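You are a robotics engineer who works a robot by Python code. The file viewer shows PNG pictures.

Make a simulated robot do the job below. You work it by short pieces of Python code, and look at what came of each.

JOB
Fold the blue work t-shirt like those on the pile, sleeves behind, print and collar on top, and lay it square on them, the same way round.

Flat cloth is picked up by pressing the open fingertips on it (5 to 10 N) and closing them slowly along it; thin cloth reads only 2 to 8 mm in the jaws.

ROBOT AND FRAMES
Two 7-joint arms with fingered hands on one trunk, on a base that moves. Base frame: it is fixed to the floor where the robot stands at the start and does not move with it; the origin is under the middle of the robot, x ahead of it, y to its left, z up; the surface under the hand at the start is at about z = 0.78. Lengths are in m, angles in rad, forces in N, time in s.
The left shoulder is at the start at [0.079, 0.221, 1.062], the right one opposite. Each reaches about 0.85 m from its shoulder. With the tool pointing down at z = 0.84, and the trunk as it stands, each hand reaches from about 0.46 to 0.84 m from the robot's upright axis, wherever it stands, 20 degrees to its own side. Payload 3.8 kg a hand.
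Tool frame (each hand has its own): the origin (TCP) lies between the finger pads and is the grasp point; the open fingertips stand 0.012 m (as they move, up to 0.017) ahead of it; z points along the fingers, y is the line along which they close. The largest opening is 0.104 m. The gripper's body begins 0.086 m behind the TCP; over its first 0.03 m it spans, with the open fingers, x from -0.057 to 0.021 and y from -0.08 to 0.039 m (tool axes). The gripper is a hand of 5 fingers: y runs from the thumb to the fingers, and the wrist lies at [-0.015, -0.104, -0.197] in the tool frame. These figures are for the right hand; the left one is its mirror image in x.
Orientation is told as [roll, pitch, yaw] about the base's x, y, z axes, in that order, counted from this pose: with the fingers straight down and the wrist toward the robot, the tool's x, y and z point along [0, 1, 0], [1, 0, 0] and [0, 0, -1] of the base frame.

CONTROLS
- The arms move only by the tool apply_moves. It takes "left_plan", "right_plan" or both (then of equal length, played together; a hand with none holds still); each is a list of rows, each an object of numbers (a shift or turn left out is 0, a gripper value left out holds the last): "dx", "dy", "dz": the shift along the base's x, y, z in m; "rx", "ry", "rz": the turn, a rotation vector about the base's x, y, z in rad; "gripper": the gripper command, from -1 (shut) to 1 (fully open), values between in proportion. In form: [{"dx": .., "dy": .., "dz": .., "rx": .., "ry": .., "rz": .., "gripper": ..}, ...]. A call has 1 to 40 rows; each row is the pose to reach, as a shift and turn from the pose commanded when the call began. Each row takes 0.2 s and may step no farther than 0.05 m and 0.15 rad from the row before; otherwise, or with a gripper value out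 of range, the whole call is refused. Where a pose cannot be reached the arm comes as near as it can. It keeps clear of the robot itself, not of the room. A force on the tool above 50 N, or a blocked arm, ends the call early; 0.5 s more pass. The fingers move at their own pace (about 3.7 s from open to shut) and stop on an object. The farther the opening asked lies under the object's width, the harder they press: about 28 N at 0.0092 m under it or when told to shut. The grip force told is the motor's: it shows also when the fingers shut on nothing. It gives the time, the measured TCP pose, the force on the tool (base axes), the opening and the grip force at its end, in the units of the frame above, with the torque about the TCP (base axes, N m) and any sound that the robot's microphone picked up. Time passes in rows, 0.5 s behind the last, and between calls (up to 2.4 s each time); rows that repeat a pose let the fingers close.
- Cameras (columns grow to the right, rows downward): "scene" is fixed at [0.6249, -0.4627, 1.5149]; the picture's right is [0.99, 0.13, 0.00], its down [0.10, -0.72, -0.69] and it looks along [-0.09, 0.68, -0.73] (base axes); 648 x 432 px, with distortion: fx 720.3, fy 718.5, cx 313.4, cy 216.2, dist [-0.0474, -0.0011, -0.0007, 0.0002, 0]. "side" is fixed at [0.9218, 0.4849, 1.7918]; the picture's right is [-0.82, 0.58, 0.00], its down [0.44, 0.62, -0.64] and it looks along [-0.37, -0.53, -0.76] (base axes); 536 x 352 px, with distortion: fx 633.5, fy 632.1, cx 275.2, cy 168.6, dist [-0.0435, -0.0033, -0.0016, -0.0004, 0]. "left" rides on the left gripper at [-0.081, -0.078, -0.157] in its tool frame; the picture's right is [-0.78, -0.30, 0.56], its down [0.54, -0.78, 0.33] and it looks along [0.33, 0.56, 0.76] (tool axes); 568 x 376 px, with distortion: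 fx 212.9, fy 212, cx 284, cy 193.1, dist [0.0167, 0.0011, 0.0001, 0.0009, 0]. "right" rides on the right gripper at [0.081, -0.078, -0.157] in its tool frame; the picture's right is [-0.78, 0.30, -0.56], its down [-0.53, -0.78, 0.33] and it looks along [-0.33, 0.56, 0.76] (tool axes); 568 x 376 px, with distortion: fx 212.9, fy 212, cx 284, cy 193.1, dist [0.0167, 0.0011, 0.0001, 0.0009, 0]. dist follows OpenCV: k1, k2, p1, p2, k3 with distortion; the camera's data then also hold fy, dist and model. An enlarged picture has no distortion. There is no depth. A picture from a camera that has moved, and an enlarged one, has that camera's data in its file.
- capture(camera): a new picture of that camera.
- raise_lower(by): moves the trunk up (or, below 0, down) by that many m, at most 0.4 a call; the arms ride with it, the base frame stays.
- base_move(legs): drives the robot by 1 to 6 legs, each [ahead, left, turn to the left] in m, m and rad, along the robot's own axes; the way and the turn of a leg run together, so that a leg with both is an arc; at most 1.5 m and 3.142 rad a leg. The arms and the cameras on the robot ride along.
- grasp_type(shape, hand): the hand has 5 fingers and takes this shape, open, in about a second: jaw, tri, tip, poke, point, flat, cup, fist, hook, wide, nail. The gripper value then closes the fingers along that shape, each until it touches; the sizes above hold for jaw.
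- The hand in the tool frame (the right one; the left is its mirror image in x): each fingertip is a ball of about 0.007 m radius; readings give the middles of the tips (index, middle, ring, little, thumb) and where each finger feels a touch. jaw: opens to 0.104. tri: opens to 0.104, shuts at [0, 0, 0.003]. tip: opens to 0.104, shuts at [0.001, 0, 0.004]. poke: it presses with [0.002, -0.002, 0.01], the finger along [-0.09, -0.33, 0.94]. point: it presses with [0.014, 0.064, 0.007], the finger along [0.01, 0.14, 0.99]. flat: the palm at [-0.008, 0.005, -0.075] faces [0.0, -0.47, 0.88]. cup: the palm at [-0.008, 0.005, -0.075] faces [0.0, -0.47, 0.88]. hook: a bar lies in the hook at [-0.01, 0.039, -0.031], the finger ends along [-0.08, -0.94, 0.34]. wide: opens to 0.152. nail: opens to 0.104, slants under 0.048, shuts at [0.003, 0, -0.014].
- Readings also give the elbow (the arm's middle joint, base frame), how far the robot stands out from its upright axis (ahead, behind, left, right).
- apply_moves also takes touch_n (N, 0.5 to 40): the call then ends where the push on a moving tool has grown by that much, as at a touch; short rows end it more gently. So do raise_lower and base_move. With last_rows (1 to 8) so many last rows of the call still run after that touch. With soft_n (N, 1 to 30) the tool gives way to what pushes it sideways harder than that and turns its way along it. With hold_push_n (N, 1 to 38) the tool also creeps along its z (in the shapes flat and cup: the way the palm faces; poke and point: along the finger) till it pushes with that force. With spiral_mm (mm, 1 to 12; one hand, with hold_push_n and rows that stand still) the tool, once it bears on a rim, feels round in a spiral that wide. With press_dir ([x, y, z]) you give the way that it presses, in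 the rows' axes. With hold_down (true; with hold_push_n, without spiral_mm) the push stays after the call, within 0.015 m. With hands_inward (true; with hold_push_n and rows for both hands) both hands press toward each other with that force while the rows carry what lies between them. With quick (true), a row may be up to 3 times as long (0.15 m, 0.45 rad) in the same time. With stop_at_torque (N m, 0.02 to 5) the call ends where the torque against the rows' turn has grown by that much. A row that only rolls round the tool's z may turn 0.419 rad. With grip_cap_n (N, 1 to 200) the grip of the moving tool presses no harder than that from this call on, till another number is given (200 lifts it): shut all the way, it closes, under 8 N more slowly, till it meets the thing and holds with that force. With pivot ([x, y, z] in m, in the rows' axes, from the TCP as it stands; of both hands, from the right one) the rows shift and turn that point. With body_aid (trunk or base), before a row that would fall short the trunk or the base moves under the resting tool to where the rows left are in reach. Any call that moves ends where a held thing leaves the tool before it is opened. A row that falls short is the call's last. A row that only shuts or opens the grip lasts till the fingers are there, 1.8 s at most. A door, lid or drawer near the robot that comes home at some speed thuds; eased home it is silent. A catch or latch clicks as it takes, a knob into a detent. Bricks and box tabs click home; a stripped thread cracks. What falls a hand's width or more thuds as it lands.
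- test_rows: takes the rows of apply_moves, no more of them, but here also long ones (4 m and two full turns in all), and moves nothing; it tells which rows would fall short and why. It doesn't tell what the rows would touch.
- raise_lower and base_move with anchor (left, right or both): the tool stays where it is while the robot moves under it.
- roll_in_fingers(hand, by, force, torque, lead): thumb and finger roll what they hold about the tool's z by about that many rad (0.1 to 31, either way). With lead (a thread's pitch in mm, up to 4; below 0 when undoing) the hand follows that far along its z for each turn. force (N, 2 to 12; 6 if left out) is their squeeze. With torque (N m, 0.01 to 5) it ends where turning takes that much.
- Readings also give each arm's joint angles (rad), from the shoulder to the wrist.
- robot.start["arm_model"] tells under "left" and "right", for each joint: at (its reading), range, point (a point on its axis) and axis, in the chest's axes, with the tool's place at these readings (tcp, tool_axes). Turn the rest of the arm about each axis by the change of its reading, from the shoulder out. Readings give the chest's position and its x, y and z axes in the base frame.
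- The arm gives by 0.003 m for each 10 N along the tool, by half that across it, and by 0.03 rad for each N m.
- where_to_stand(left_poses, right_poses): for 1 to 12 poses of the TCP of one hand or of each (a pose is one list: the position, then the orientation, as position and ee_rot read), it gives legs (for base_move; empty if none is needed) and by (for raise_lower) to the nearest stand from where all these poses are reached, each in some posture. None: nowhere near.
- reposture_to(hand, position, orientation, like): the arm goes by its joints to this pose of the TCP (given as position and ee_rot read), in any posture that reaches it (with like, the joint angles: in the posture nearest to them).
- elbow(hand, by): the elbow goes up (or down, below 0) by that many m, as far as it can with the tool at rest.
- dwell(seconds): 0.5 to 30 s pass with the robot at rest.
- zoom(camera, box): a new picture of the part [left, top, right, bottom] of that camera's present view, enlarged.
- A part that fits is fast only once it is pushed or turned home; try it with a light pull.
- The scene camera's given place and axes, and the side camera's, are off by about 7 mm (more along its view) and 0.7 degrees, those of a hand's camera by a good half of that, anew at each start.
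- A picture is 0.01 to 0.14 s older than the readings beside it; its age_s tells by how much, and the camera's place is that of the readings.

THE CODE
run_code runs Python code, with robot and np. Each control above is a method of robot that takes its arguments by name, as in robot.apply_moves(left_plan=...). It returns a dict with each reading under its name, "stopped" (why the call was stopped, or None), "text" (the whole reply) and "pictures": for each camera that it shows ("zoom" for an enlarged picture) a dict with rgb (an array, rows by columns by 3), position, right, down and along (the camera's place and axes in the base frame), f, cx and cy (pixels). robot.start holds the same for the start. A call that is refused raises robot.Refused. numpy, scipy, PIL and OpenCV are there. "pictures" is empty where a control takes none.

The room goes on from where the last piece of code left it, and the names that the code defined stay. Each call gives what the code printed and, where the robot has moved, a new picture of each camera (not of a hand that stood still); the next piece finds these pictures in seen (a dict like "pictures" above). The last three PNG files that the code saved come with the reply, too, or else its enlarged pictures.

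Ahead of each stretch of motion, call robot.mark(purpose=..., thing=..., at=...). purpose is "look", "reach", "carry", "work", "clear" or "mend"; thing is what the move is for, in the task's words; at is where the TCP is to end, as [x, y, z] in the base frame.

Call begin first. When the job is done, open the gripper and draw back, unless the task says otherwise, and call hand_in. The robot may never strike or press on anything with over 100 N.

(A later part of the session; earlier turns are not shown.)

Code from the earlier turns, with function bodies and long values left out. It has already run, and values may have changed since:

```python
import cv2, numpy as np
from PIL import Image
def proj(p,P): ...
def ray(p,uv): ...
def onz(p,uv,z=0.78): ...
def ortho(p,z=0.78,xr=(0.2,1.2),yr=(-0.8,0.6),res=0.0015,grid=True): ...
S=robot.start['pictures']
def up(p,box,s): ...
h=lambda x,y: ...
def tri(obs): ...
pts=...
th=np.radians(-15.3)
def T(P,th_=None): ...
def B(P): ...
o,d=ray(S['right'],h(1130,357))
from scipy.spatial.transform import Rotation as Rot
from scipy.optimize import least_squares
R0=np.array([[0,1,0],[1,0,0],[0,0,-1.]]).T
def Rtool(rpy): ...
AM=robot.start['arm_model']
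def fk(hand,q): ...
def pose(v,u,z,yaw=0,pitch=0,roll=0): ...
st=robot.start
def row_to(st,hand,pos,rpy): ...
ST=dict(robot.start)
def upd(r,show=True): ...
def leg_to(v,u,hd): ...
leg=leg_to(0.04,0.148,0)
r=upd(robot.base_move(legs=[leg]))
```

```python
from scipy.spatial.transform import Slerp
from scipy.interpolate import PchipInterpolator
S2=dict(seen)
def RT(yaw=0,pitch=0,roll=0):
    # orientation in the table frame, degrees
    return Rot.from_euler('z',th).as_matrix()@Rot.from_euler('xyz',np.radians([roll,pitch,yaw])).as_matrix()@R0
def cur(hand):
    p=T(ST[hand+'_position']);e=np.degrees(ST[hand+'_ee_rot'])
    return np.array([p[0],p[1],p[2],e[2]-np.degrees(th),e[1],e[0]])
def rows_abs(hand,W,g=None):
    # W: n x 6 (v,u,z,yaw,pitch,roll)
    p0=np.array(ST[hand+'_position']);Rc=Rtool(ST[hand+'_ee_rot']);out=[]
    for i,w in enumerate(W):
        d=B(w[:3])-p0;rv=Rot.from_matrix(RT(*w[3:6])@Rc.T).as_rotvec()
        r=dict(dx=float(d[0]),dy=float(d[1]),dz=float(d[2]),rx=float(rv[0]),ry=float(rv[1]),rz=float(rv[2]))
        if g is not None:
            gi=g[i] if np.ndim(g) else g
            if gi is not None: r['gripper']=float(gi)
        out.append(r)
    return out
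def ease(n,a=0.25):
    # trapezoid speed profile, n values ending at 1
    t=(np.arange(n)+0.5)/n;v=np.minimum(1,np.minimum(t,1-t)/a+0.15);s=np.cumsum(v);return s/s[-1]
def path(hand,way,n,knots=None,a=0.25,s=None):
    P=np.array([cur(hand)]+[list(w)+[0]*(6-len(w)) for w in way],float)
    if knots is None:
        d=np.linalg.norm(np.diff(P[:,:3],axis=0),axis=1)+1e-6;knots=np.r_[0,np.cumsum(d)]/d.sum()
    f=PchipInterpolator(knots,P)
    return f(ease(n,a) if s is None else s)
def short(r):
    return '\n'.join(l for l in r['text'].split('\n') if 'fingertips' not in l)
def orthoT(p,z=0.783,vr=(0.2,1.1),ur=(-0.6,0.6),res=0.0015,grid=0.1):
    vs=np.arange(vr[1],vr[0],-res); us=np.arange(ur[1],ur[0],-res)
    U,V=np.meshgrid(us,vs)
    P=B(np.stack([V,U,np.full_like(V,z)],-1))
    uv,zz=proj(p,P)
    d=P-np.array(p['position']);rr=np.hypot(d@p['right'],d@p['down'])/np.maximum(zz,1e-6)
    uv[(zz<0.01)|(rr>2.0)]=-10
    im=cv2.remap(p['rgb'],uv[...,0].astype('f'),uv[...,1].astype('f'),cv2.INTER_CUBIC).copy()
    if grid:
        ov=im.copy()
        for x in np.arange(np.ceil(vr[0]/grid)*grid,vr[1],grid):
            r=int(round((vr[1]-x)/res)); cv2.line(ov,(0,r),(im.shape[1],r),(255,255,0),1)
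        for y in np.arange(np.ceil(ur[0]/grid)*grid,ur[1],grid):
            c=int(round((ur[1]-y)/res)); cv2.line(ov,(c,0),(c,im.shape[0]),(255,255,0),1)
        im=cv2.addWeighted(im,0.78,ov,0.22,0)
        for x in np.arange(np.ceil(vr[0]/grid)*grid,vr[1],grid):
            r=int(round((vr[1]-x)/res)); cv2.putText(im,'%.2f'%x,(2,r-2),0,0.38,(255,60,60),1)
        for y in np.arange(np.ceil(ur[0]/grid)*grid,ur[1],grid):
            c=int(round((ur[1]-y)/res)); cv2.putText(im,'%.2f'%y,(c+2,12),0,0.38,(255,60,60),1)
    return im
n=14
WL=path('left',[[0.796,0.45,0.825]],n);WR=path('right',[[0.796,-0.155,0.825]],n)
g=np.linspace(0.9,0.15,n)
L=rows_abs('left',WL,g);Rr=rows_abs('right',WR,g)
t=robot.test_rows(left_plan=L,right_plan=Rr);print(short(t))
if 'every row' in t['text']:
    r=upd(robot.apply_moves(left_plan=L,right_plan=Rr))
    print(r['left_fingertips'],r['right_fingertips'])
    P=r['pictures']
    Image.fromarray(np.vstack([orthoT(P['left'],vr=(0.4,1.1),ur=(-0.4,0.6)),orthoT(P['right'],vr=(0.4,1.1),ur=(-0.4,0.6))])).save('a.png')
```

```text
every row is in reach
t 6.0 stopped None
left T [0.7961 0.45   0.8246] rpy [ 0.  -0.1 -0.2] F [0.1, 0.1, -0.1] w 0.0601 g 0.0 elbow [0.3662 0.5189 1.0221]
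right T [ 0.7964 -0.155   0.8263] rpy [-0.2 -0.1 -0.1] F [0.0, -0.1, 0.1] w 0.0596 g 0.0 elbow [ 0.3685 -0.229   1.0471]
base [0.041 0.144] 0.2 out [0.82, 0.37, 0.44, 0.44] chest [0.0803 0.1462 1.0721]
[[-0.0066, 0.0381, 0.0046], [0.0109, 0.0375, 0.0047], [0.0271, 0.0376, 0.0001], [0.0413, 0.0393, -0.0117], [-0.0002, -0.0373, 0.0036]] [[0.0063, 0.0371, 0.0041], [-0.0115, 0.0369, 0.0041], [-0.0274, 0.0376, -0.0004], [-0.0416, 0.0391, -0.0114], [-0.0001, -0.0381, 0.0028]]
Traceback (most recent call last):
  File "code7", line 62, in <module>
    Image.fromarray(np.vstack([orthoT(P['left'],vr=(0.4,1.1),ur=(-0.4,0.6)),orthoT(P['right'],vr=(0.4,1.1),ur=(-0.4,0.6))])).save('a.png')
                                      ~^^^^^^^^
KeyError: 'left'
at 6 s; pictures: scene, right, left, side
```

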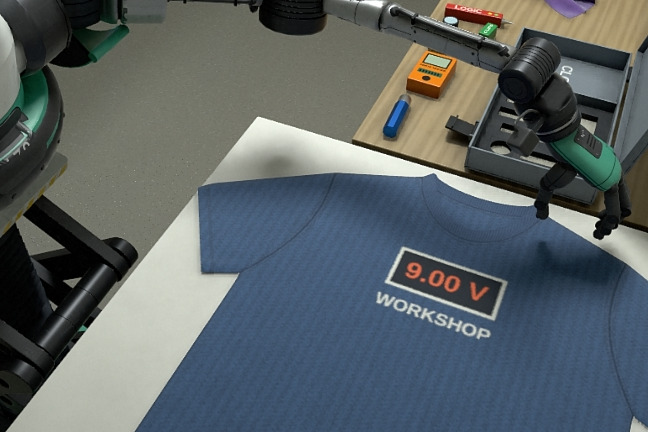

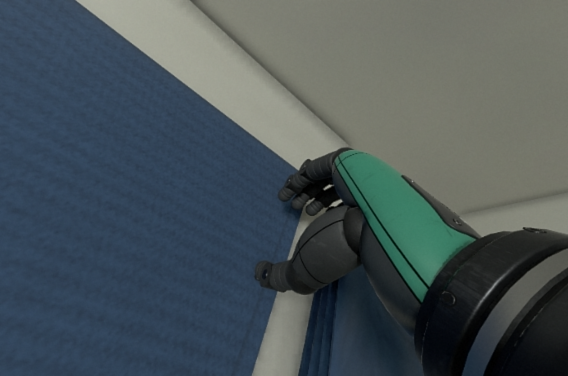

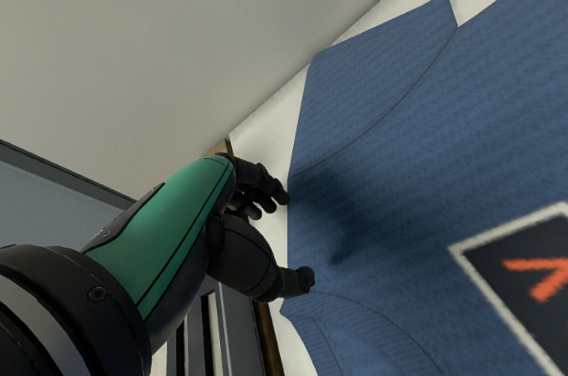

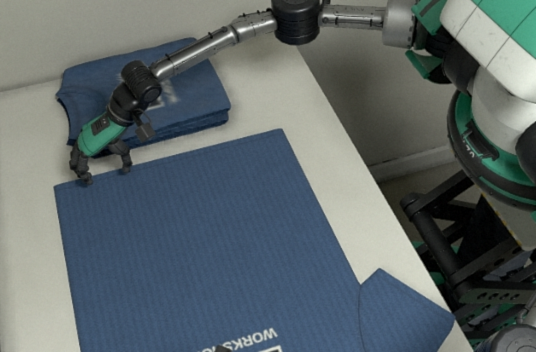

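```python
S3=dict(seen)
Image.fromarray(np.hstack([orthoT(S3['left'],vr=(0.6,1.08),ur=(0.2,0.56),res=0.0008,grid=0.05),orthoT(S3['right'],vr=(0.6,1.08),ur=(-0.32,0.04),res=0.0008,grid=0.05)])).save('a.png')
Image.fromarray(np.vstack([orthoT(S2['left'],vr=(0.25,1.1),ur=(-0.56,0.6),res=0.0016),orthoT(S2['right'],vr=(0.25,1.1),ur=(-0.56,0.6),res=0.0016)])).save('b.png')
print(robot.start['text'][-200:])
```

```text
bot x, y, heading: [-0.0003, 0.0005, -0.003]
stands out: [0.56, 0.32, 0.53, 0.55]
chest position: [0.0411, -0.0001, 1.0711]
chest axes: [[0.9698, 0.0, -0.2438], [0.0, 1.0, 0.0], [0.2438, 0.0, 0.9698]]
at 6 s; pictures: a.png, b.png
```

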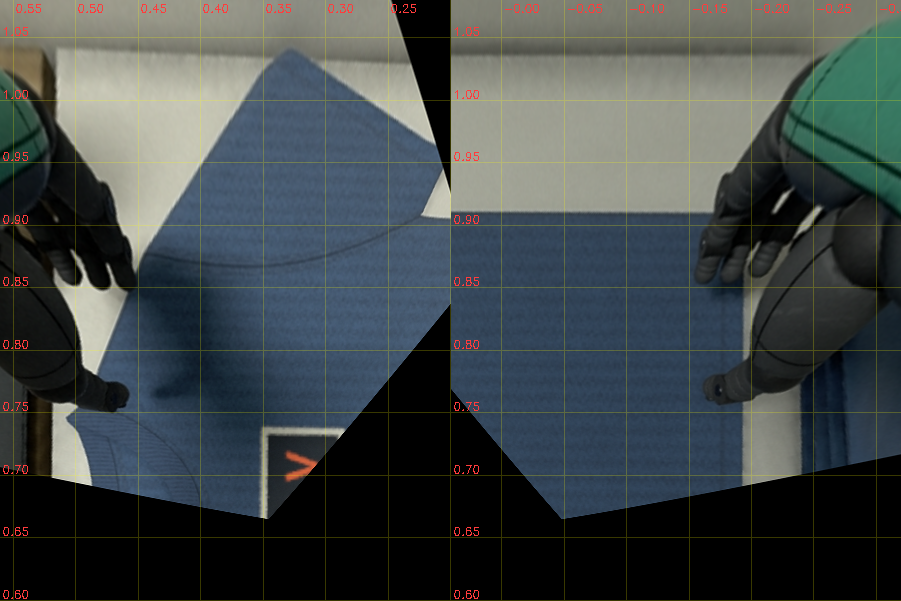

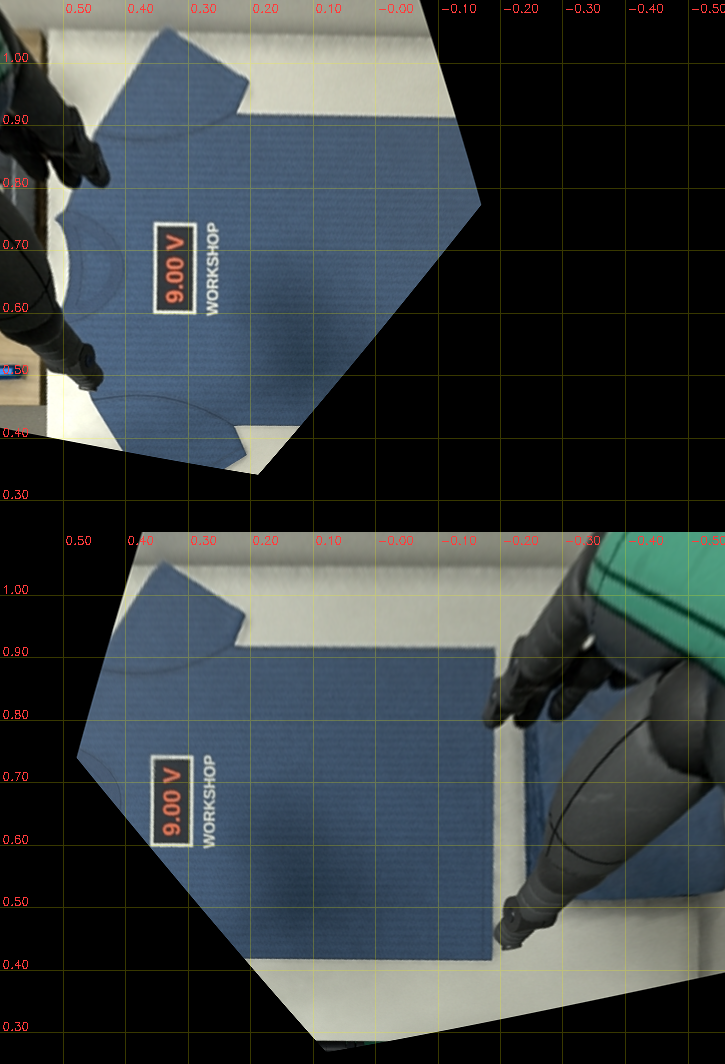

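```python
robot.mark(purpose='reach',thing='blue work t-shirt',at=list(B([0.796,0.443,0.793])))
n=7
WL=path('left',[[0.796,0.443,0.803],[0.796,0.443,0.786]],n,s=np.arange(1,n+1)/n);WR=path('right',[[0.796,-0.158,0.803],[0.796,-0.158,0.786]],n,s=np.arange(1,n+1)/n)
r=upd(robot.apply_moves(left_plan=rows_abs('left',WL),right_plan=rows_abs('right',WR),touch_n=3))
print(r['text'])
```

```text
t 8.2 stopped stopped in row 7 (right hand): the force on the tool changed by as much as was asked; the commanded pose now lies on the row's line, as far along as the tool got
left T [0.7963 0.4444 0.7947] rpy [-0.2  0.3  0.2] F [-0.1, 0.2, -0.2] w 0.0601 g 0.0 elbow [0.3684 0.5133 1.013 ]
right T [ 0.7965 -0.1569  0.7951] rpy [ 0.3  0.1 -0.1] F [0.2, -0.2, 0.8] w 0.0596 g 0.1 elbow [ 0.3699 -0.2265  1.0351]
base [0.041 0.144] 0.2 out [0.82, 0.37, 0.44, 0.43] chest [0.0805 0.1464 1.0709]
time_s: 8.2
left_position: [0.8853, 0.2185, 0.7947]
left_ee_rot: [-0.003, 0.005, -0.263]
left_wrist_force: [-0.1, 0.2, -0.2]
left_ft_torque: [-0.03, -0.03, -0.01]
left_gripper_width: 0.0601
left_finger_force: 0.0
left_shape: jaw
left_fingertips: [[-0.0066, 0.0381, 0.0046], [0.0113, 0.0374, 0.0048], [0.0271, 0.0376, 0.0001], [0.0413, 0.0393, -0.0117], [-0.0002, -0.0373, 0.0036]]
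left_joint angles: [1.6, 0.618, -1.356, 0.89, 1.189, -0.911, 0.328]
left_elbow: [0.4908, 0.3979, 1.013]
right_position: [0.7269, -0.3615, 0.7951]
right_ee_rot: [0.005, 0.002, -0.269]
right_wrist_force: [0.2, -0.2, 0.8]
right_ft_torque: [-0.02, 0.0, -0.01]
right_gripper_width: 0.0596
right_finger_force: 0.1
right_shape: jaw
right_fingertips: [[0.0063, 0.0371, 0.0041], [-0.0115, 0.0369, 0.0041], [-0.0274, 0.0376, -0.0004], [-0.0416, 0.0391, -0.0114], [-0.0001, -0.0381, 0.0028]]
right_joint angles: [1.717, 0.646, -1.613, 0.895, 1.367, -0.822, 0.351]
right_elbow: [0.297, -0.3161, 1.0351]
left joints allow a turn about the tool's z of: [0.524, -1.047]
right joints allow a turn about the tool's z of: [1.047, -0.524]
trunk travel left (down, up): [-0.149, 0.307]
robot x, y, heading: [0.0775, 0.1281, -0.263]
stands out: [0.82, 0.37, 0.44, 0.43]
chest position: [0.1163, 0.12, 1.0709]
chest axes: [[0.9361, -0.2531, -0.2441], [0.261, 0.9653, -0.0001], [0.2357, -0.0637, 0.9697]]
stopped in row 7 (right hand): the force on the tool changed by as much as was asked; the commanded pose now lies on the row's line, as far along as the tool got
at 8 s; pictures: scene, right, left, side
```

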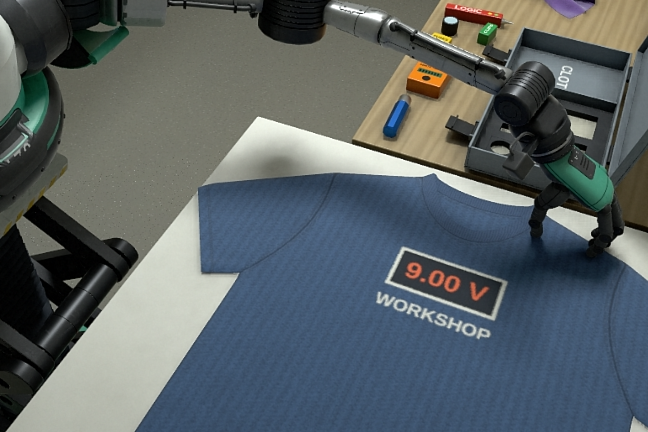

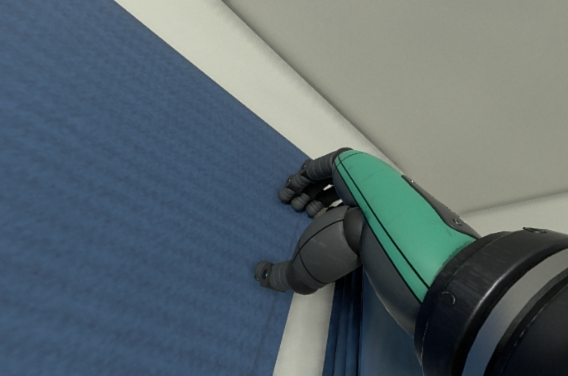

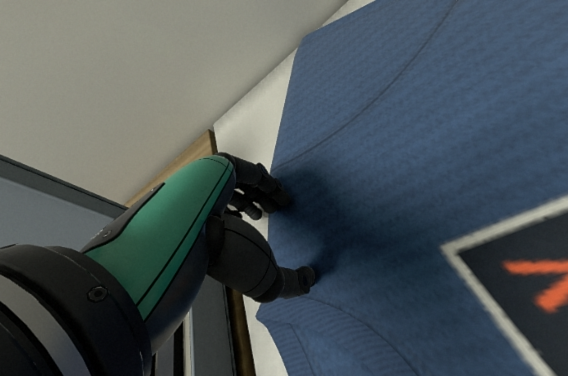

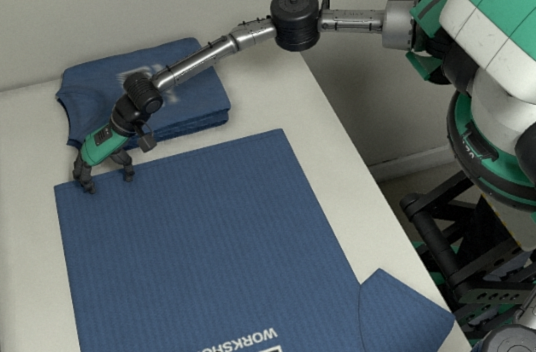

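```python
robot.mark(purpose='work',thing='blue work t-shirt',at=list(B([0.796,0.443,0.792])))
g=[0.15]*5+list(np.linspace(0.15,-1,17)[1:])+[-1]*2
L=[dict(gripper=float(x)) for x in g]
r=upd(robot.apply_moves(left_plan=L,right_plan=L,hold_push_n=7))
print(r['text'])
```

```text
t 15.1 stopped None
left T [0.7956 0.4433 0.7905] rpy [-0.3 -0.3  0.1] F [0.3, 0.1, 7.5] w 0.0066 g 28.4 elbow [0.3677 0.5133 1.0091]
right T [ 0.7958 -0.1566  0.7936] rpy [ 0.4 -0.5 -0.1] F [0.6, -1.2, 7.7] w 0.007 g 27.9 elbow [ 0.3698 -0.2263  1.033 ]
base [0.041 0.144] 0.2 out [0.81, 0.37, 0.44, 0.43] chest [0.079  0.1463 1.071 ]
time_s: 15.1
left_position: [0.8844, 0.2176, 0.7905]
left_ee_rot: [-0.005, -0.005, -0.265]
left_wrist_force: [0.3, 0.1, 7.5]
left_mean force: [0.38, -0.37, 6.3]
left_ft_torque: [-0.08, -0.05, -0.02]
left_gripper_width: 0.0066
left_finger_force: 28.4
left_shape: jaw
left_fingertips: [[-0.0051, 0.0116, 0.004], [0.0123, 0.0108, 0.0028], [0.0269, 0.0057, 0.0001], [0.0433, 0.0078, -0.0115], [-0.0019, -0.005, 0.0009]]
left_joint angles: [1.587, 0.616, -1.351, 0.89, 1.18, -0.894, 0.332]
left_elbow: [0.4901, 0.3981, 1.0091]
right_position: [0.7263, -0.361, 0.7936]
right_ee_rot: [0.007, -0.009, -0.269]
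right_wrist_force: [0.6, -1.2, 7.7]
right_mean force: [0.93, -0.05, 6.41]
right_ft_torque: [0.01, -0.05, 0.01]
right_gripper_width: 0.007
right_finger_force: 27.9
right_shape: jaw
right_fingertips: [[0.0079, 0.0111, 0.0039], [-0.0118, 0.0113, 0.0024], [-0.0279, 0.0066, -0.0007], [-0.041, 0.0077, -0.0126], [0.0011, -0.0058, 0.0006]]
right_joint angles: [1.709, 0.648, -1.607, 0.901, 1.358, -0.81, 0.356]
right_elbow: [0.297, -0.3159, 1.033]
left joints allow a turn about the tool's z of: [0.524, -1.047]
right joints allow a turn about the tool's z of: [1.047, -0.524]
trunk travel left (down, up): [-0.149, 0.307]
robot x, y, heading: [0.0775, 0.1281, -0.263]
stands out: [0.81, 0.37, 0.44, 0.43]
chest position: [0.1148, 0.1203, 1.071]
chest axes: [[0.9367, -0.2531, -0.2421], [0.2609, 0.9654, 0.0], [0.2338, -0.0631, 0.9702]]
at 15 s; pictures: scene, right, left, side
```

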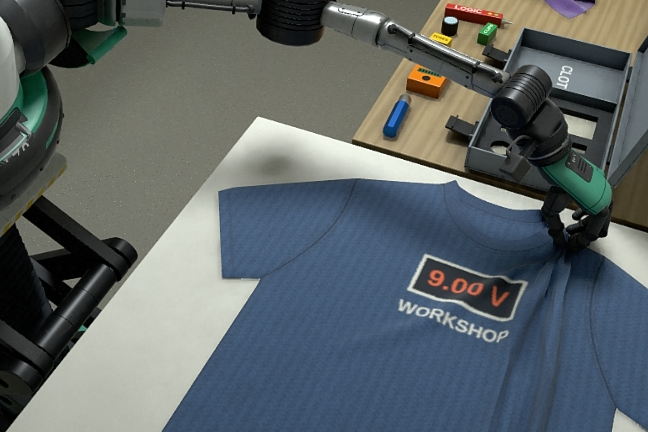

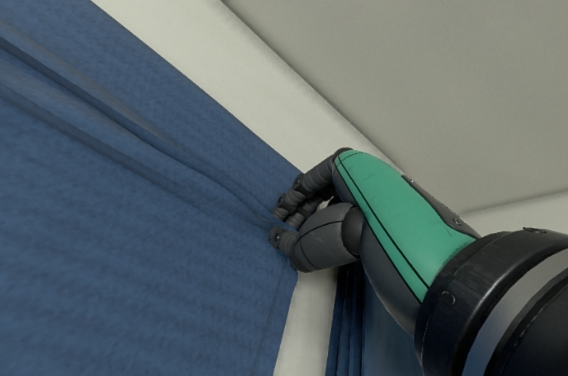

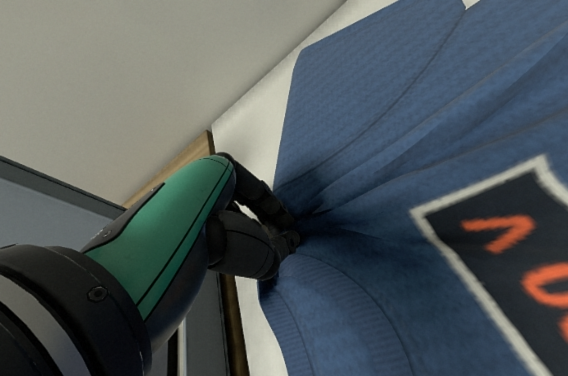

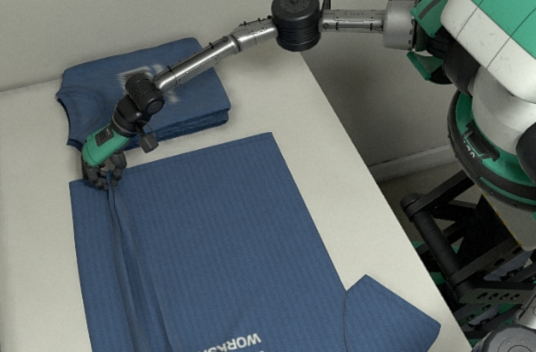

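```python
S4=dict(seen)
a=robot.zoom(camera='scene',box=[480,160,648,300])
b=robot.zoom(camera='side',box=[50,120,200,260])
c=robot.zoom(camera='right',box=[220,150,370,290])
```

```text
at 16 s; pictures: 023_zoom.png, 024_zoom.png, 025_zoom.png
```

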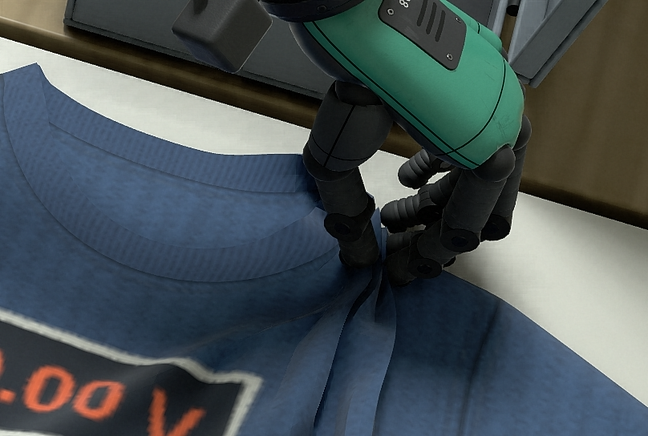

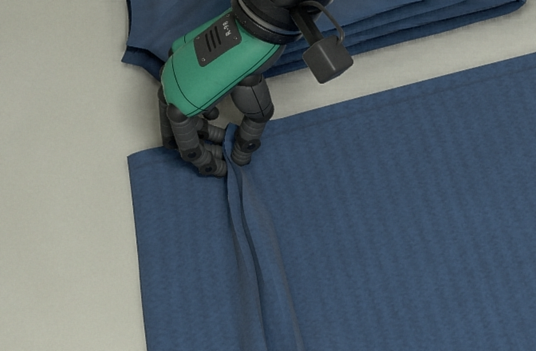

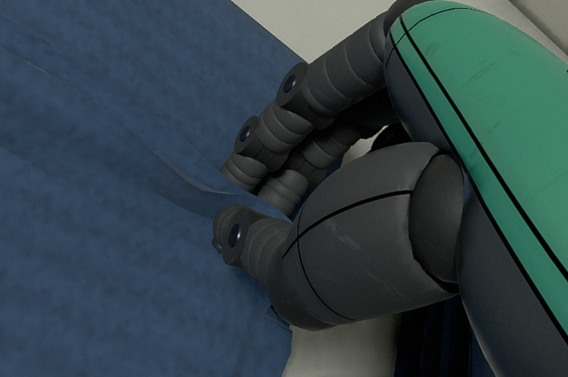

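```python
robot.mark(purpose='work',thing='blue work t-shirt',at=list(B([0.60,0.445,1.03])))
n=14
WL=path('left',[[0.785,0.444,0.82],[0.60,0.446,1.03]],n);WR=path('right',[[0.785,-0.157,0.82],[0.60,-0.159,1.03]],n)
L=rows_abs('left',WL);Rr=rows_abs('right',WR)
t=robot.test_rows(left_plan=L,right_plan=Rr);print(short(t))
if 'every row' in t['text']:
    r=upd(robot.apply_moves(left_plan=L,right_plan=Rr))
```

```text
every row is in reach
t 18.7 stopped None
left T [0.6003 0.4459 1.0238] rpy [0.1 0.3 0. ] F [0.0, -0.5, -0.5] w 0.0006 g 28.1 elbow [0.25   0.6282 1.082 ]
right T [ 0.6003 -0.16    1.0242] rpy [-0.2  0.4  0.4] F [0.6, 0.6, -0.5] w 0.0066 g 27.9 elbow [ 0.2382 -0.34    1.1029]
base [0.041 0.144] 0.2 out [0.61, 0.37, 0.56, 0.55] chest [0.0794 0.1461 1.0742]
at 19 s; pictures: scene, right, left, side
```

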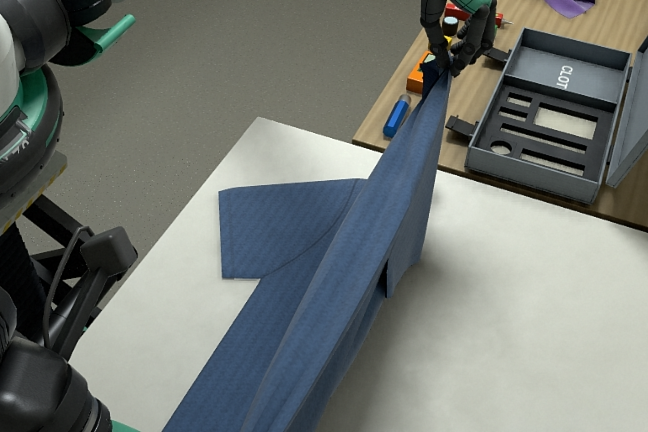

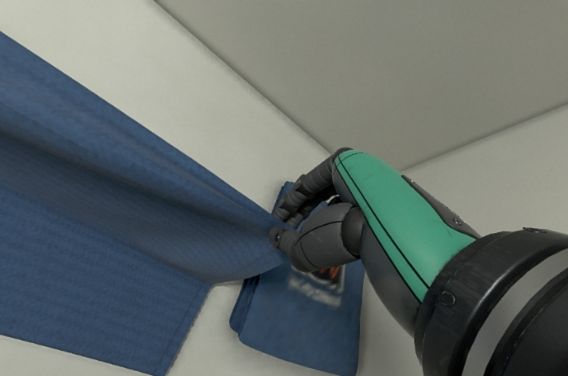

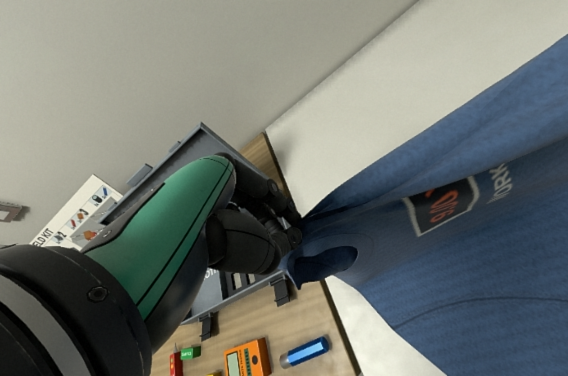

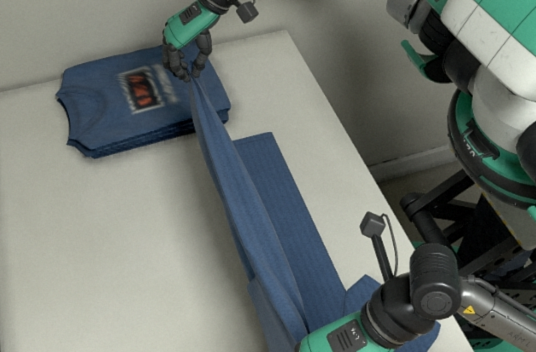

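```python
S5=dict(seen)
print(r['text'])
a=robot.zoom(camera='scene',box=[330,0,530,140])
b=robot.zoom(camera='scene',box=[250,130,520,400])
c=robot.zoom(camera='left',box=[220,150,420,330])
```

```text
time_s: 18.7
left_position: [0.6967, 0.2717, 1.0238]
left_ee_rot: [0.001, 0.005, -0.267]
left_wrist_force: [0.0, -0.5, -0.5]
left_ft_torque: [-0.03, 0.01, -0.03]
left_gripper_width: 0.0006
left_finger_force: 28.1
left_shape: jaw
left_fingertips: [[-0.009, 0.0115, 0.0059], [0.012, 0.01, 0.0051], [0.028, 0.0016, 0.0007], [0.0413, 0.0046, -0.0125], [-0.0033, -0.0041, 0.0018]]
left_joint angles: [1.852, 1.189, -1.157, 1.852, 1.323, -1.487, 0.627]
left_elbow: [0.4069, 0.54, 1.082]
right_position: [0.5368, -0.3127, 1.0242]
right_ee_rot: [-0.003, 0.007, -0.26]
right_wrist_force: [0.6, 0.6, -0.5]
right_ft_torque: [0.03, 0.03, 0.02]
right_gripper_width: 0.0066
right_finger_force: 27.9
right_shape: jaw
right_fingertips: [[0.0048, 0.0108, 0.0038], [-0.0108, 0.011, 0.004], [-0.0271, 0.0059, 0.0005], [-0.0437, 0.0068, -0.012], [0.0001, -0.0063, 0.002]]
right_joint angles: [2.094, 1.23, -1.44, 1.847, 1.4, -1.407, 0.618]
right_elbow: [0.14, -0.3908, 1.1029]
left joints allow a turn about the tool's z of: [1.92, -2.269]
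right joints allow a turn about the tool's z of: [2.269, -1.92]
trunk travel left (down, up): [-0.149, 0.307]
robot x, y, heading: [0.0775, 0.1281, -0.263]
stands out: [0.61, 0.37, 0.56, 0.55]
chest position: [0.1151, 0.12, 1.0742]
chest axes: [[0.9372, -0.2534, -0.2396], [0.261, 0.9653, 0.0], [0.2313, -0.0625, 0.9709]]
at 20 s; pictures: 029_zoom.png, 030_zoom.png, 031_zoom.png
```

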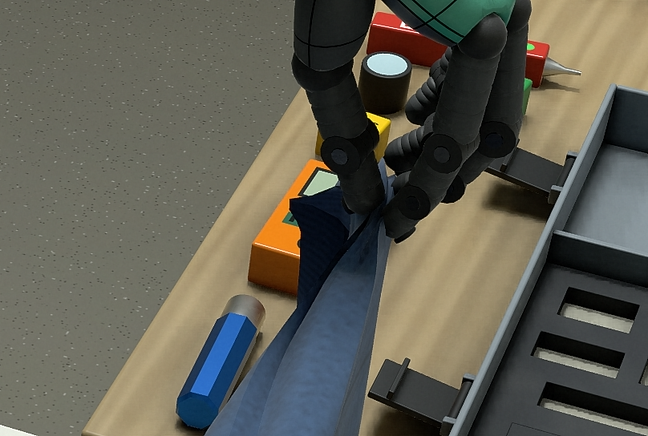

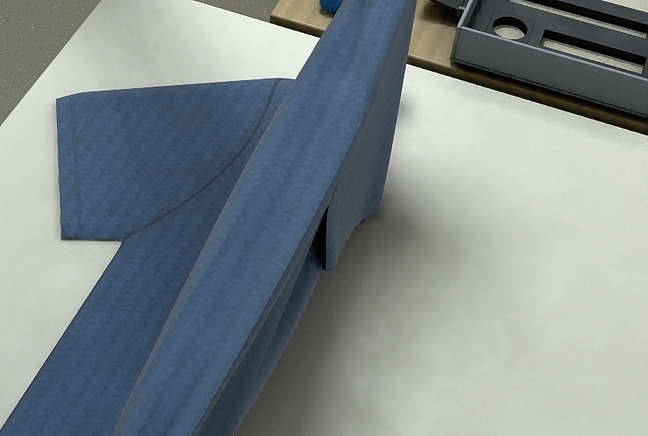

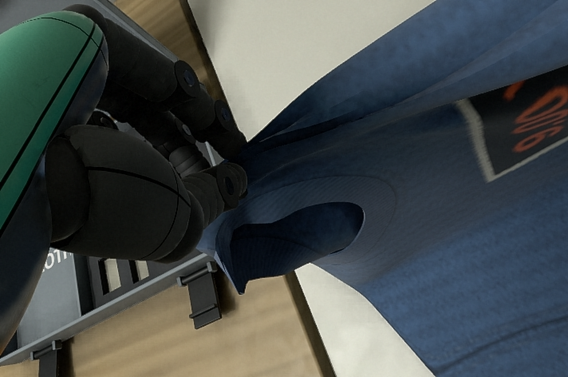

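```python
def overlay(p,lines,s=2):
    im=cv2.resize(p['rgb'],None,fx=s,fy=s,interpolation=cv2.INTER_CUBIC)
    for pts,col in lines:
        pts=np.array(pts,float)
        Q=np.vstack([np.linspace(pts[i],pts[i+1],20) for i in range(len(pts)-1)])
        uv,z=proj(p,B(Q));uv=(uv+0.5)*s-0.5
        for i in range(len(uv)-1):
            if z[i]>0.03 and z[i+1]>0.03 and np.abs(uv[i:i+2]).max()<3000: cv2.line(im,tuple(int(x) for x in uv[i]),tuple(int(x) for x in uv[i+1]),col,1)
    return im
ln=[([[0.6,0.446,z],[0.6,-0.16,z]],c) for z,c in [(1.04,(255,0,0)),(1.0,(255,255,0)),(0.92,(0,255,0)),(0.785,(0,255,255))]]
Image.fromarray(overlay(S5['scene'],ln)).save('a.png')
Image.fromarray(overlay(S5['side'],ln)).save('b.png')
Image.fromarray(robot.zoom(camera='right',box=[130,170,330,340])['pictures']['zoom']['rgb']).save('c.png')
```

```text
at 20 s; pictures: a.png, b.png, c.png
```

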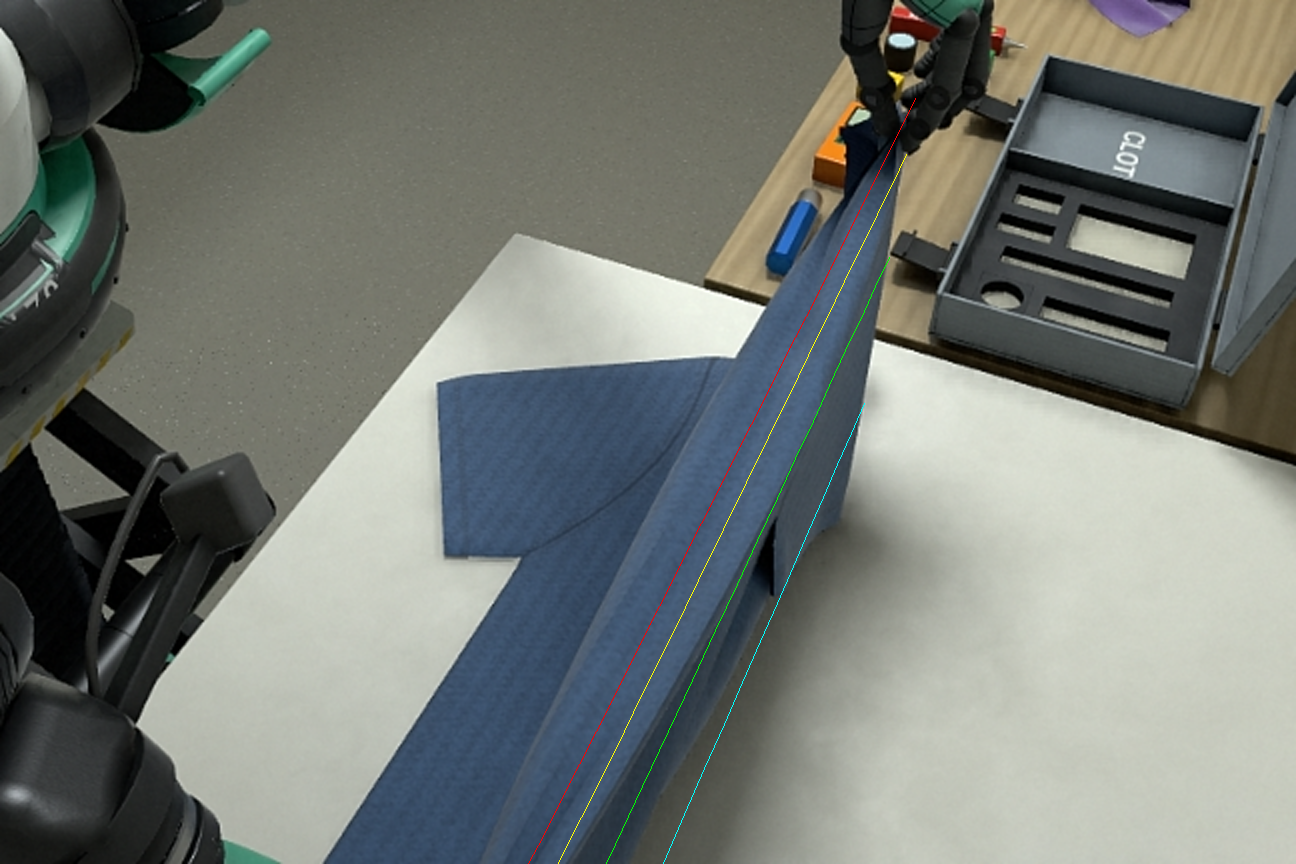

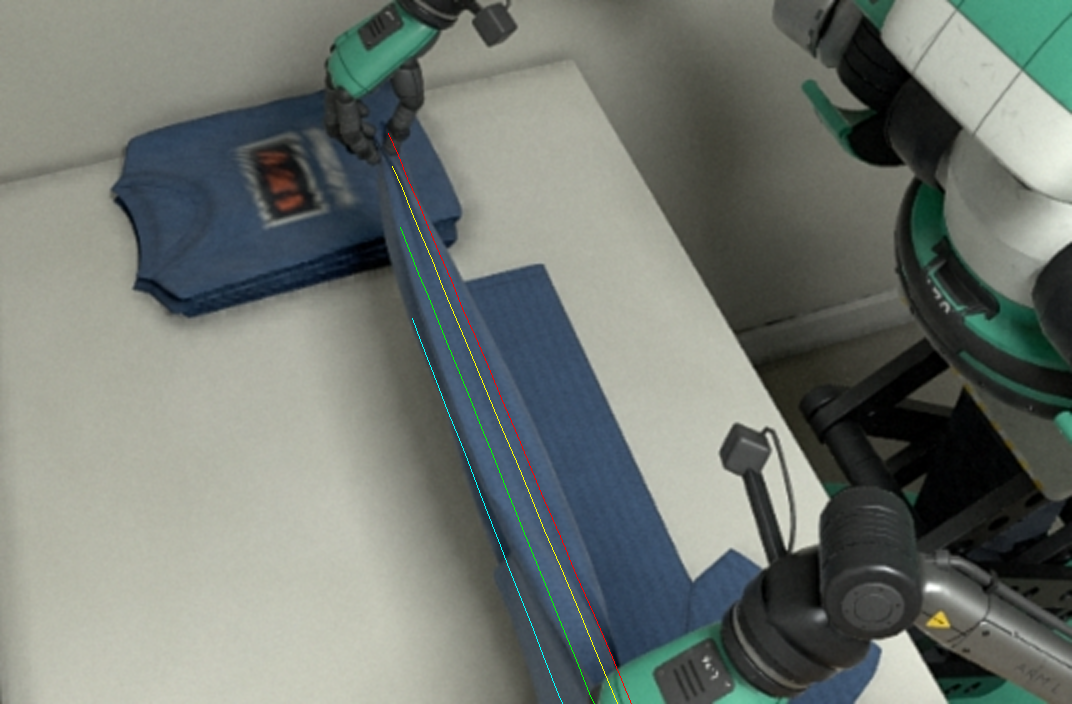

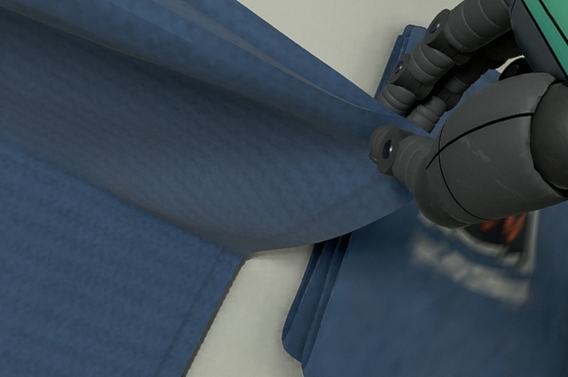

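```python
def rotv(a,t):
    K=np.array([[0,-a[2],a[1]],[a[2],0,-a[0]],[-a[1],a[0],0]]);return np.eye(3)+np.sin(t)*K+(1-np.cos(t))*K@K
MM={hn:dict(p=np.array(AM[hn]['point']),a=np.array(AM[hn]['axis'])/np.linalg.norm(AM[hn]['axis'],axis=1)[:,None],at=np.array(AM[hn]['at']),rg=np.array(AM[hn]['range']),tcp=np.array(AM[hn]['tcp']),R=np.array(AM[hn]['tool_axes']).T) for hn in('left','right')}
def fk(hand,q):
    m=MM[hand];R=np.eye(3);t=np.zeros(3);P=[]
    for i in range(7):
        p=m['p'][i];P.append(R@p+t);Ri=rotv(m['a'][i],q[i]-m['at'][i]);t=t+R@(p-Ri@p);R=R@Ri
    return R@m['tcp']+t,R@m['R'],np.array(P)
def chestT(v,u,hd,fwd=0.039,z=1.072,pitch=14.1):
    Rz=Rot.from_euler('z',hd,degrees=True).as_matrix()
    return np.array([v,u,0])+Rz@[fwd,0,z],Rz@Rot.from_euler('y',pitch,degrees=True).as_matrix()
def RTt(yaw=0,pitch=0,roll=0): return Rot.from_euler('xyz',np.radians([roll,pitch,yaw])).as_matrix()@R0
def ik(hand,w,ch,q0=None,ez=None):
    c,Rc=ch;p=Rc.T@(np.array(w[:3])-c);Rd=Rc.T@RTt(*w[3:6]);m=MM[hand]
    if q0 is None:q0=np.array(ST[hand+'_joint angles'])
    q0=np.clip(q0,m['rg'][:,0]+0.06,m['rg'][:,1]-0.06)
    def f(q):
        t,R,P=fk(hand,q)
        e=[*(t-p)*10,*Rot.from_matrix(R@Rd.T).as_rotvec()*2,*(q-q0)*0.005]
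        if ez is not None: e.append(((Rc@P[3]+c)[2]-ez)*0.3)
        return e
    s=least_squares(f,q0,bounds=(m['rg'][:,0]+0.05,m['rg'][:,1]-0.05))
    t,R,P=fk(hand,s.x)
    return s.x,np.linalg.norm(t-p),np.linalg.norm(Rot.from_matrix(R@Rd.T).as_rotvec()),P@Rc.T+c
b=(0.041,0.144,0.2)
q,e,er,P=ik('right',cur('right'),chestT(*b));print(q,e,er,P[3])
for base in [(0.05,-0.10,0),(0.05,-0.10,-15),(0.05,-0.10,-25),(0.05,-0.05,-25),(0.05,-0.15,-20),(0.05,-0.18,-10)]:
    print('base',base)
    for hn,u,yaw in(('right',-0.455,-15),('left',-0.29,-45)):
        out=[]
        q=None
        for v,z,pit in((0.85,1.15,-55),(0.70,1.0,-50),(0.53,0.84,-35)):
            q,e,er,P=ik(hn,[v,u,z,yaw,pit,0],chestT(*base),q,ez=0.9)
            out.append('e%.3f/%.2f el%s'%(e,er,P[3].round(2)))
        print('  ',hn,*out)
```

```text
[ 2.1002  1.2272 -1.4356  1.8472  1.4009 -1.4116  0.6209] 7.403089025120932e-09 5.298065929860386e-08 [ 0.24   -0.3415  1.1016]
base (0.05, -0.1, 0)
   right e0.000/0.00 el[ 0.39 -0.38  0.95] e0.000/0.00 el[ 0.22 -0.54  0.9 ] e0.005/0.01 el[ 0.07 -0.6   1.  ]
   left e0.010/0.03 el[0.39 0.01 1.11] e0.000/0.00 el[0.37 0.1  0.9 ] e0.000/0.00 el[0.36 0.19 0.9 ]
base (0.05, -0.1, -15)
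   right e0.000/0.00 el[ 0.35 -0.38  1.01] e0.000/0.00 el[ 0.21 -0.53  0.9 ] e0.000/0.00 el[ 0.05 -0.58  0.9 ]
   left e0.000/0.00 el[ 0.45 -0.01  1.  ] e0.000/0.00 el[0.42 0.13 0.9 ] e0.000/0.00 el[0.41 0.19 0.9 ]
base (0.05, -0.1, -25)
   right e0.001/0.00 el[ 0.32 -0.37  1.09] e0.000/0.00 el[ 0.23 -0.32  0.86] e0.000/0.00 el[ 0.09 -0.25  0.79]
   left e0.000/0.00 el[ 0.47 -0.02  0.96] e0.000/0.00 el[0.44 0.15 0.9 ] e0.000/0.00 el[0.43 0.19 0.9 ]
base (0.05, -0.05, -25)
   right e0.006/0.01 el[ 0.31 -0.35  1.11] e0.000/0.00 el[ 0.19 -0.46  0.9 ] e0.000/0.00 el[ 0.03 -0.53  0.9 ]
   left e0.000/0.00 el[0.47 0.   0.98] e0.000/0.00 el[0.45 0.15 0.9 ] e0.000/0.00 el[0.45 0.18 0.9 ]
base (0.05, -0.15, -20)
   right e0.000/0.00 el[ 0.34 -0.4   1.03] e0.000/0.00 el[ 0.24 -0.34  0.84] e0.000/0.00 el[ 0.08 -0.28  0.79]
   left e0.000/0.00 el[ 0.47 -0.04  0.97] e0.000/0.00 el[0.42 0.13 0.9 ] e0.000/0.00 el[0.39 0.19 0.9 ]
base (0.05, -0.18, -10)
   right e0.000/0.00 el[ 0.37 -0.42  0.98] e0.000/0.00 el[ 0.25 -0.34  0.83] e0.000/0.00 el[ 0.06 -0.3   0.79]
   left e0.000/0.00 el[ 0.44 -0.04  0.99] e0.000/0.00 el[0.39 0.12 0.9 ] e0.000/0.00 el[0.35 0.18 0.9 ]
at 20 s; pictures: none, as the robot has not moved
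```

```python
robot.mark(purpose='work',thing='blue work t-shirt',at=list(B([0.835,0.45,0.80])))
r=upd(robot.raise_lower(by=-0.04,anchor='both'))
print(r['chest axes'],r['trunk travel left (down, up)'])
n=4
WL=path('left',[[0.635,0.451,1.012]],n);WR=path('right',[[0.635,-0.165,1.012]],n)
L=rows_abs('left',WL);Rr=rows_abs('right',WR)
r=upd(robot.apply_moves(left_plan=L,right_plan=Rr))
t=robot.test_rows(left_plan=rows_abs('left',[[0.87,0.45,0.80,0,0,0]]),right_plan=rows_abs('right',[[0.87,-0.165,0.80,0,0,0]]));print(short(t))
```

```text
t 21.0 stopped None
left T [0.6005 0.4461 1.0249] rpy [0.1 0.3 0.1] F [0.0, -0.5, -0.7] w 0.0006 g 28.5 elbow [0.2728 0.6249 1.0463]
right T [ 0.5998 -0.1597  1.0255] rpy [-0.2  0.4  0.4] F [0.3, 1.3, -0.8] w 0.0066 g 27.8 elbow [ 0.2572 -0.3371  1.0669]
base [0.041 0.144] 0.2 out [0.61, 0.37, 0.55, 0.55] chest [0.0993 0.1462 1.025 ]
[[0.9183, -0.2483, -0.3084], [0.261, 0.9653, 0.0], [0.2977, -0.0804, 0.9513]] [-0.109, 0.347]
t 22.7 stopped None
left T [0.6347 0.4506 1.0111] rpy [0.3 0.1 0. ] F [-0.5, -1.2, -0.5] w 0.0006 g 27.8 elbow [0.2895 0.6161 1.043 ]
right T [ 0.6359 -0.164   1.0102] rpy [0.1 0.2 0. ] F [0.6, 1.6, -0.5] w 0.0066 g 27.8 elbow [ 0.2757 -0.3289  1.0647]
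base [0.041 0.144] 0.2 out [0.65, 0.37, 0.54, 0.54] chest [0.0996 0.1462 1.025 ]
left hand would fall short: row 1 (row 1: the arm is stretched; short by 0.019 m and 0.0 rad; the last pose is in reach with the trunk moved by -0.05 m; with body_aid the robot looks for a place from which the rows are in reach)
right hand would fall short: row 1 (row 1: the arm is stretched; short by 0.017 m and 0.0 rad; the last pose is in reach with the trunk moved by -0.05 m; with body_aid the robot looks for a place from which the rows are in reach)
at 23 s; pictures: scene, right, left, side
```

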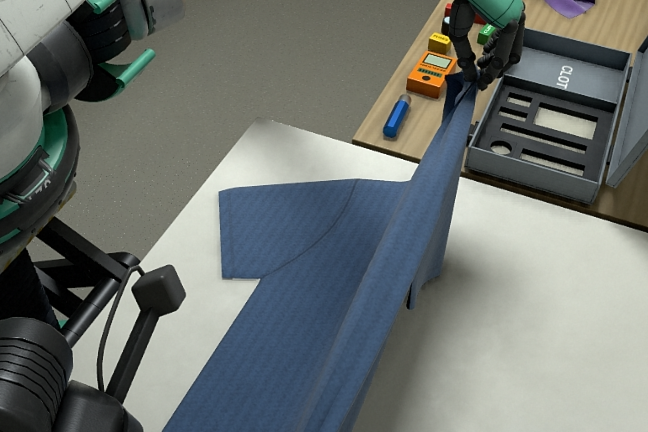

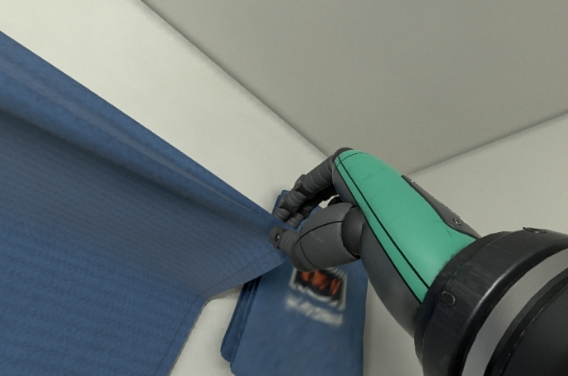

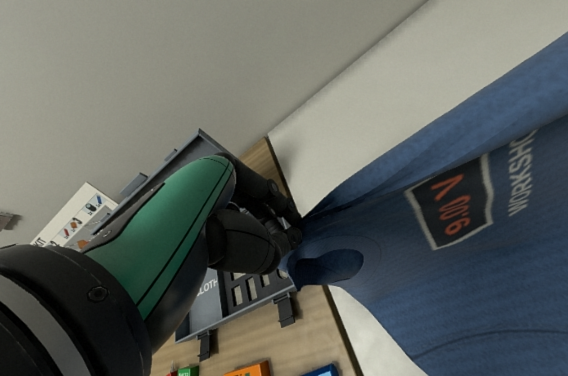

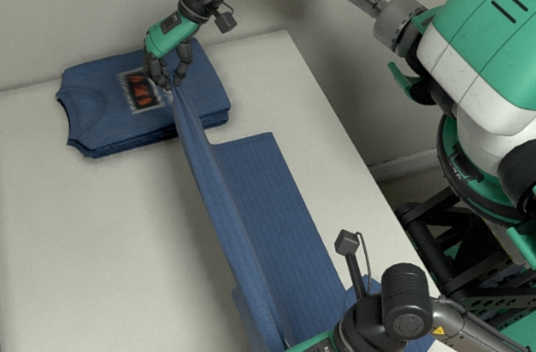

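```python
S6=dict(seen)
b=robot.zoom(camera='scene',box=[350,190,520,340])
c=robot.zoom(camera='side',box=[170,200,340,352])
print(T(onz(S6['scene'],(440,277),0.785)),T(onz(S6['scene'],(410,309),0.82)))
```

```text
[0.6488 0.3178 0.785 ] [0.6332 0.2284 0.82  ]
at 23 s; pictures: 037_zoom.png, 038_zoom.png
```

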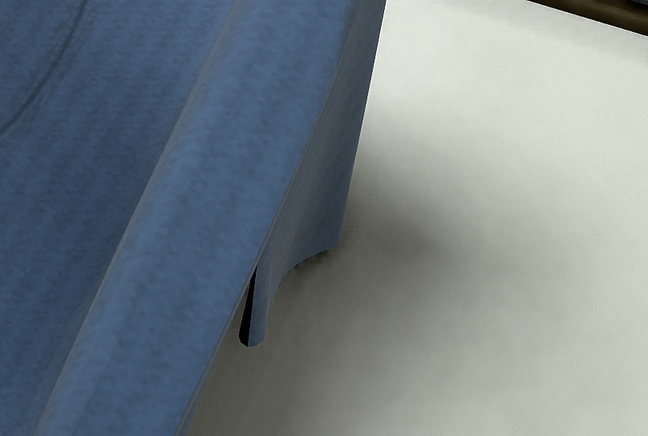

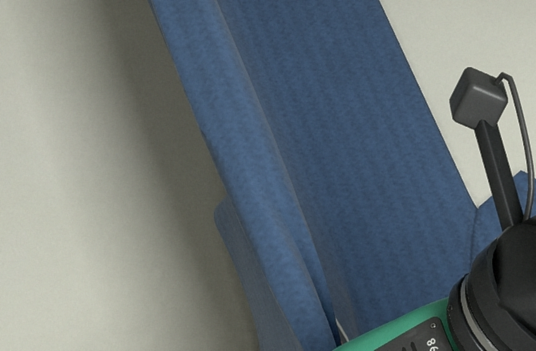

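```python
n=11
WL=path('left',[[0.68,0.452,0.98],[0.785,0.452,0.872]],n);WR=path('right',[[0.68,-0.166,0.98],[0.785,-0.166,0.872]],n)
L=rows_abs('left',WL);Rr=rows_abs('right',WR)
r=upd(robot.apply_moves(left_plan=L,right_plan=Rr))
```

```text
t 26.1 stopped None
left T [0.7853 0.4518 0.8719] rpy [ 0.1  0.  -0.2] F [-0.6, -1.9, -0.1] w 0.0006 g 27.7 elbow [0.3675 0.5483 1.0061]
right T [ 0.7853 -0.1669  0.8718] rpy [-0.2  0.  -0.4] F [0.7, 1.8, -0.3] w 0.0066 g 28.0 elbow [ 0.3638 -0.2612  1.0298]
base [0.041 0.144] 0.2 out [0.8, 0.37, 0.47, 0.47] chest [0.0995 0.146  1.0252]
at 26 s; pictures: scene, right, left, side
```

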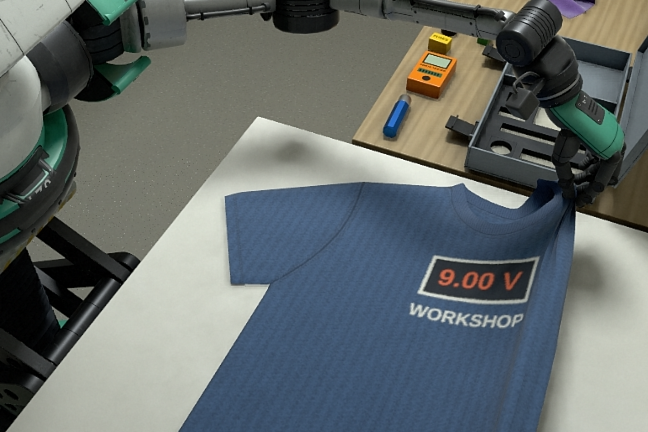

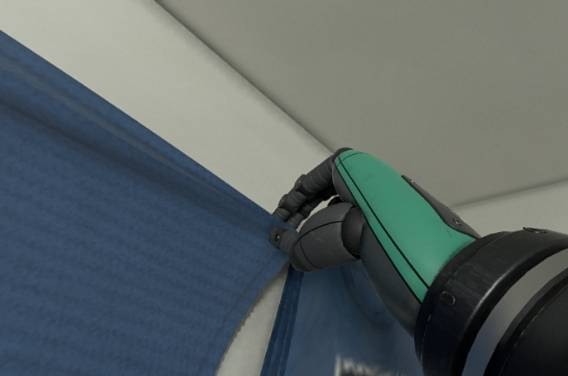

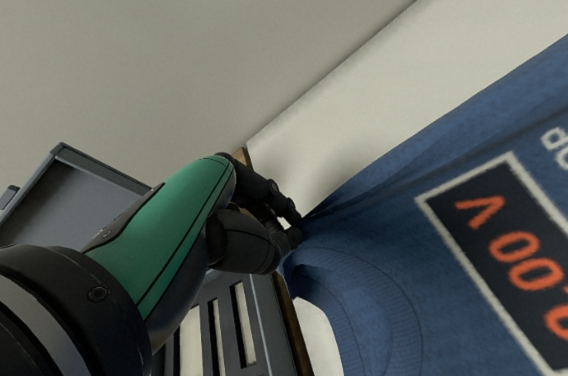

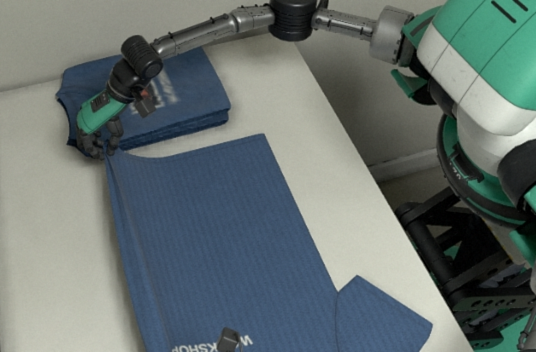

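```python
S7=dict(seen)
b=robot.zoom(camera='side',box=[70,120,200,250])
c=robot.zoom(camera='scene',box=[470,170,648,432])
d=robot.zoom(camera='right',box=[220,190,340,320])
```

```text
at 27 s; pictures: 041_zoom.png, 042_zoom.png, 043_zoom.png
```

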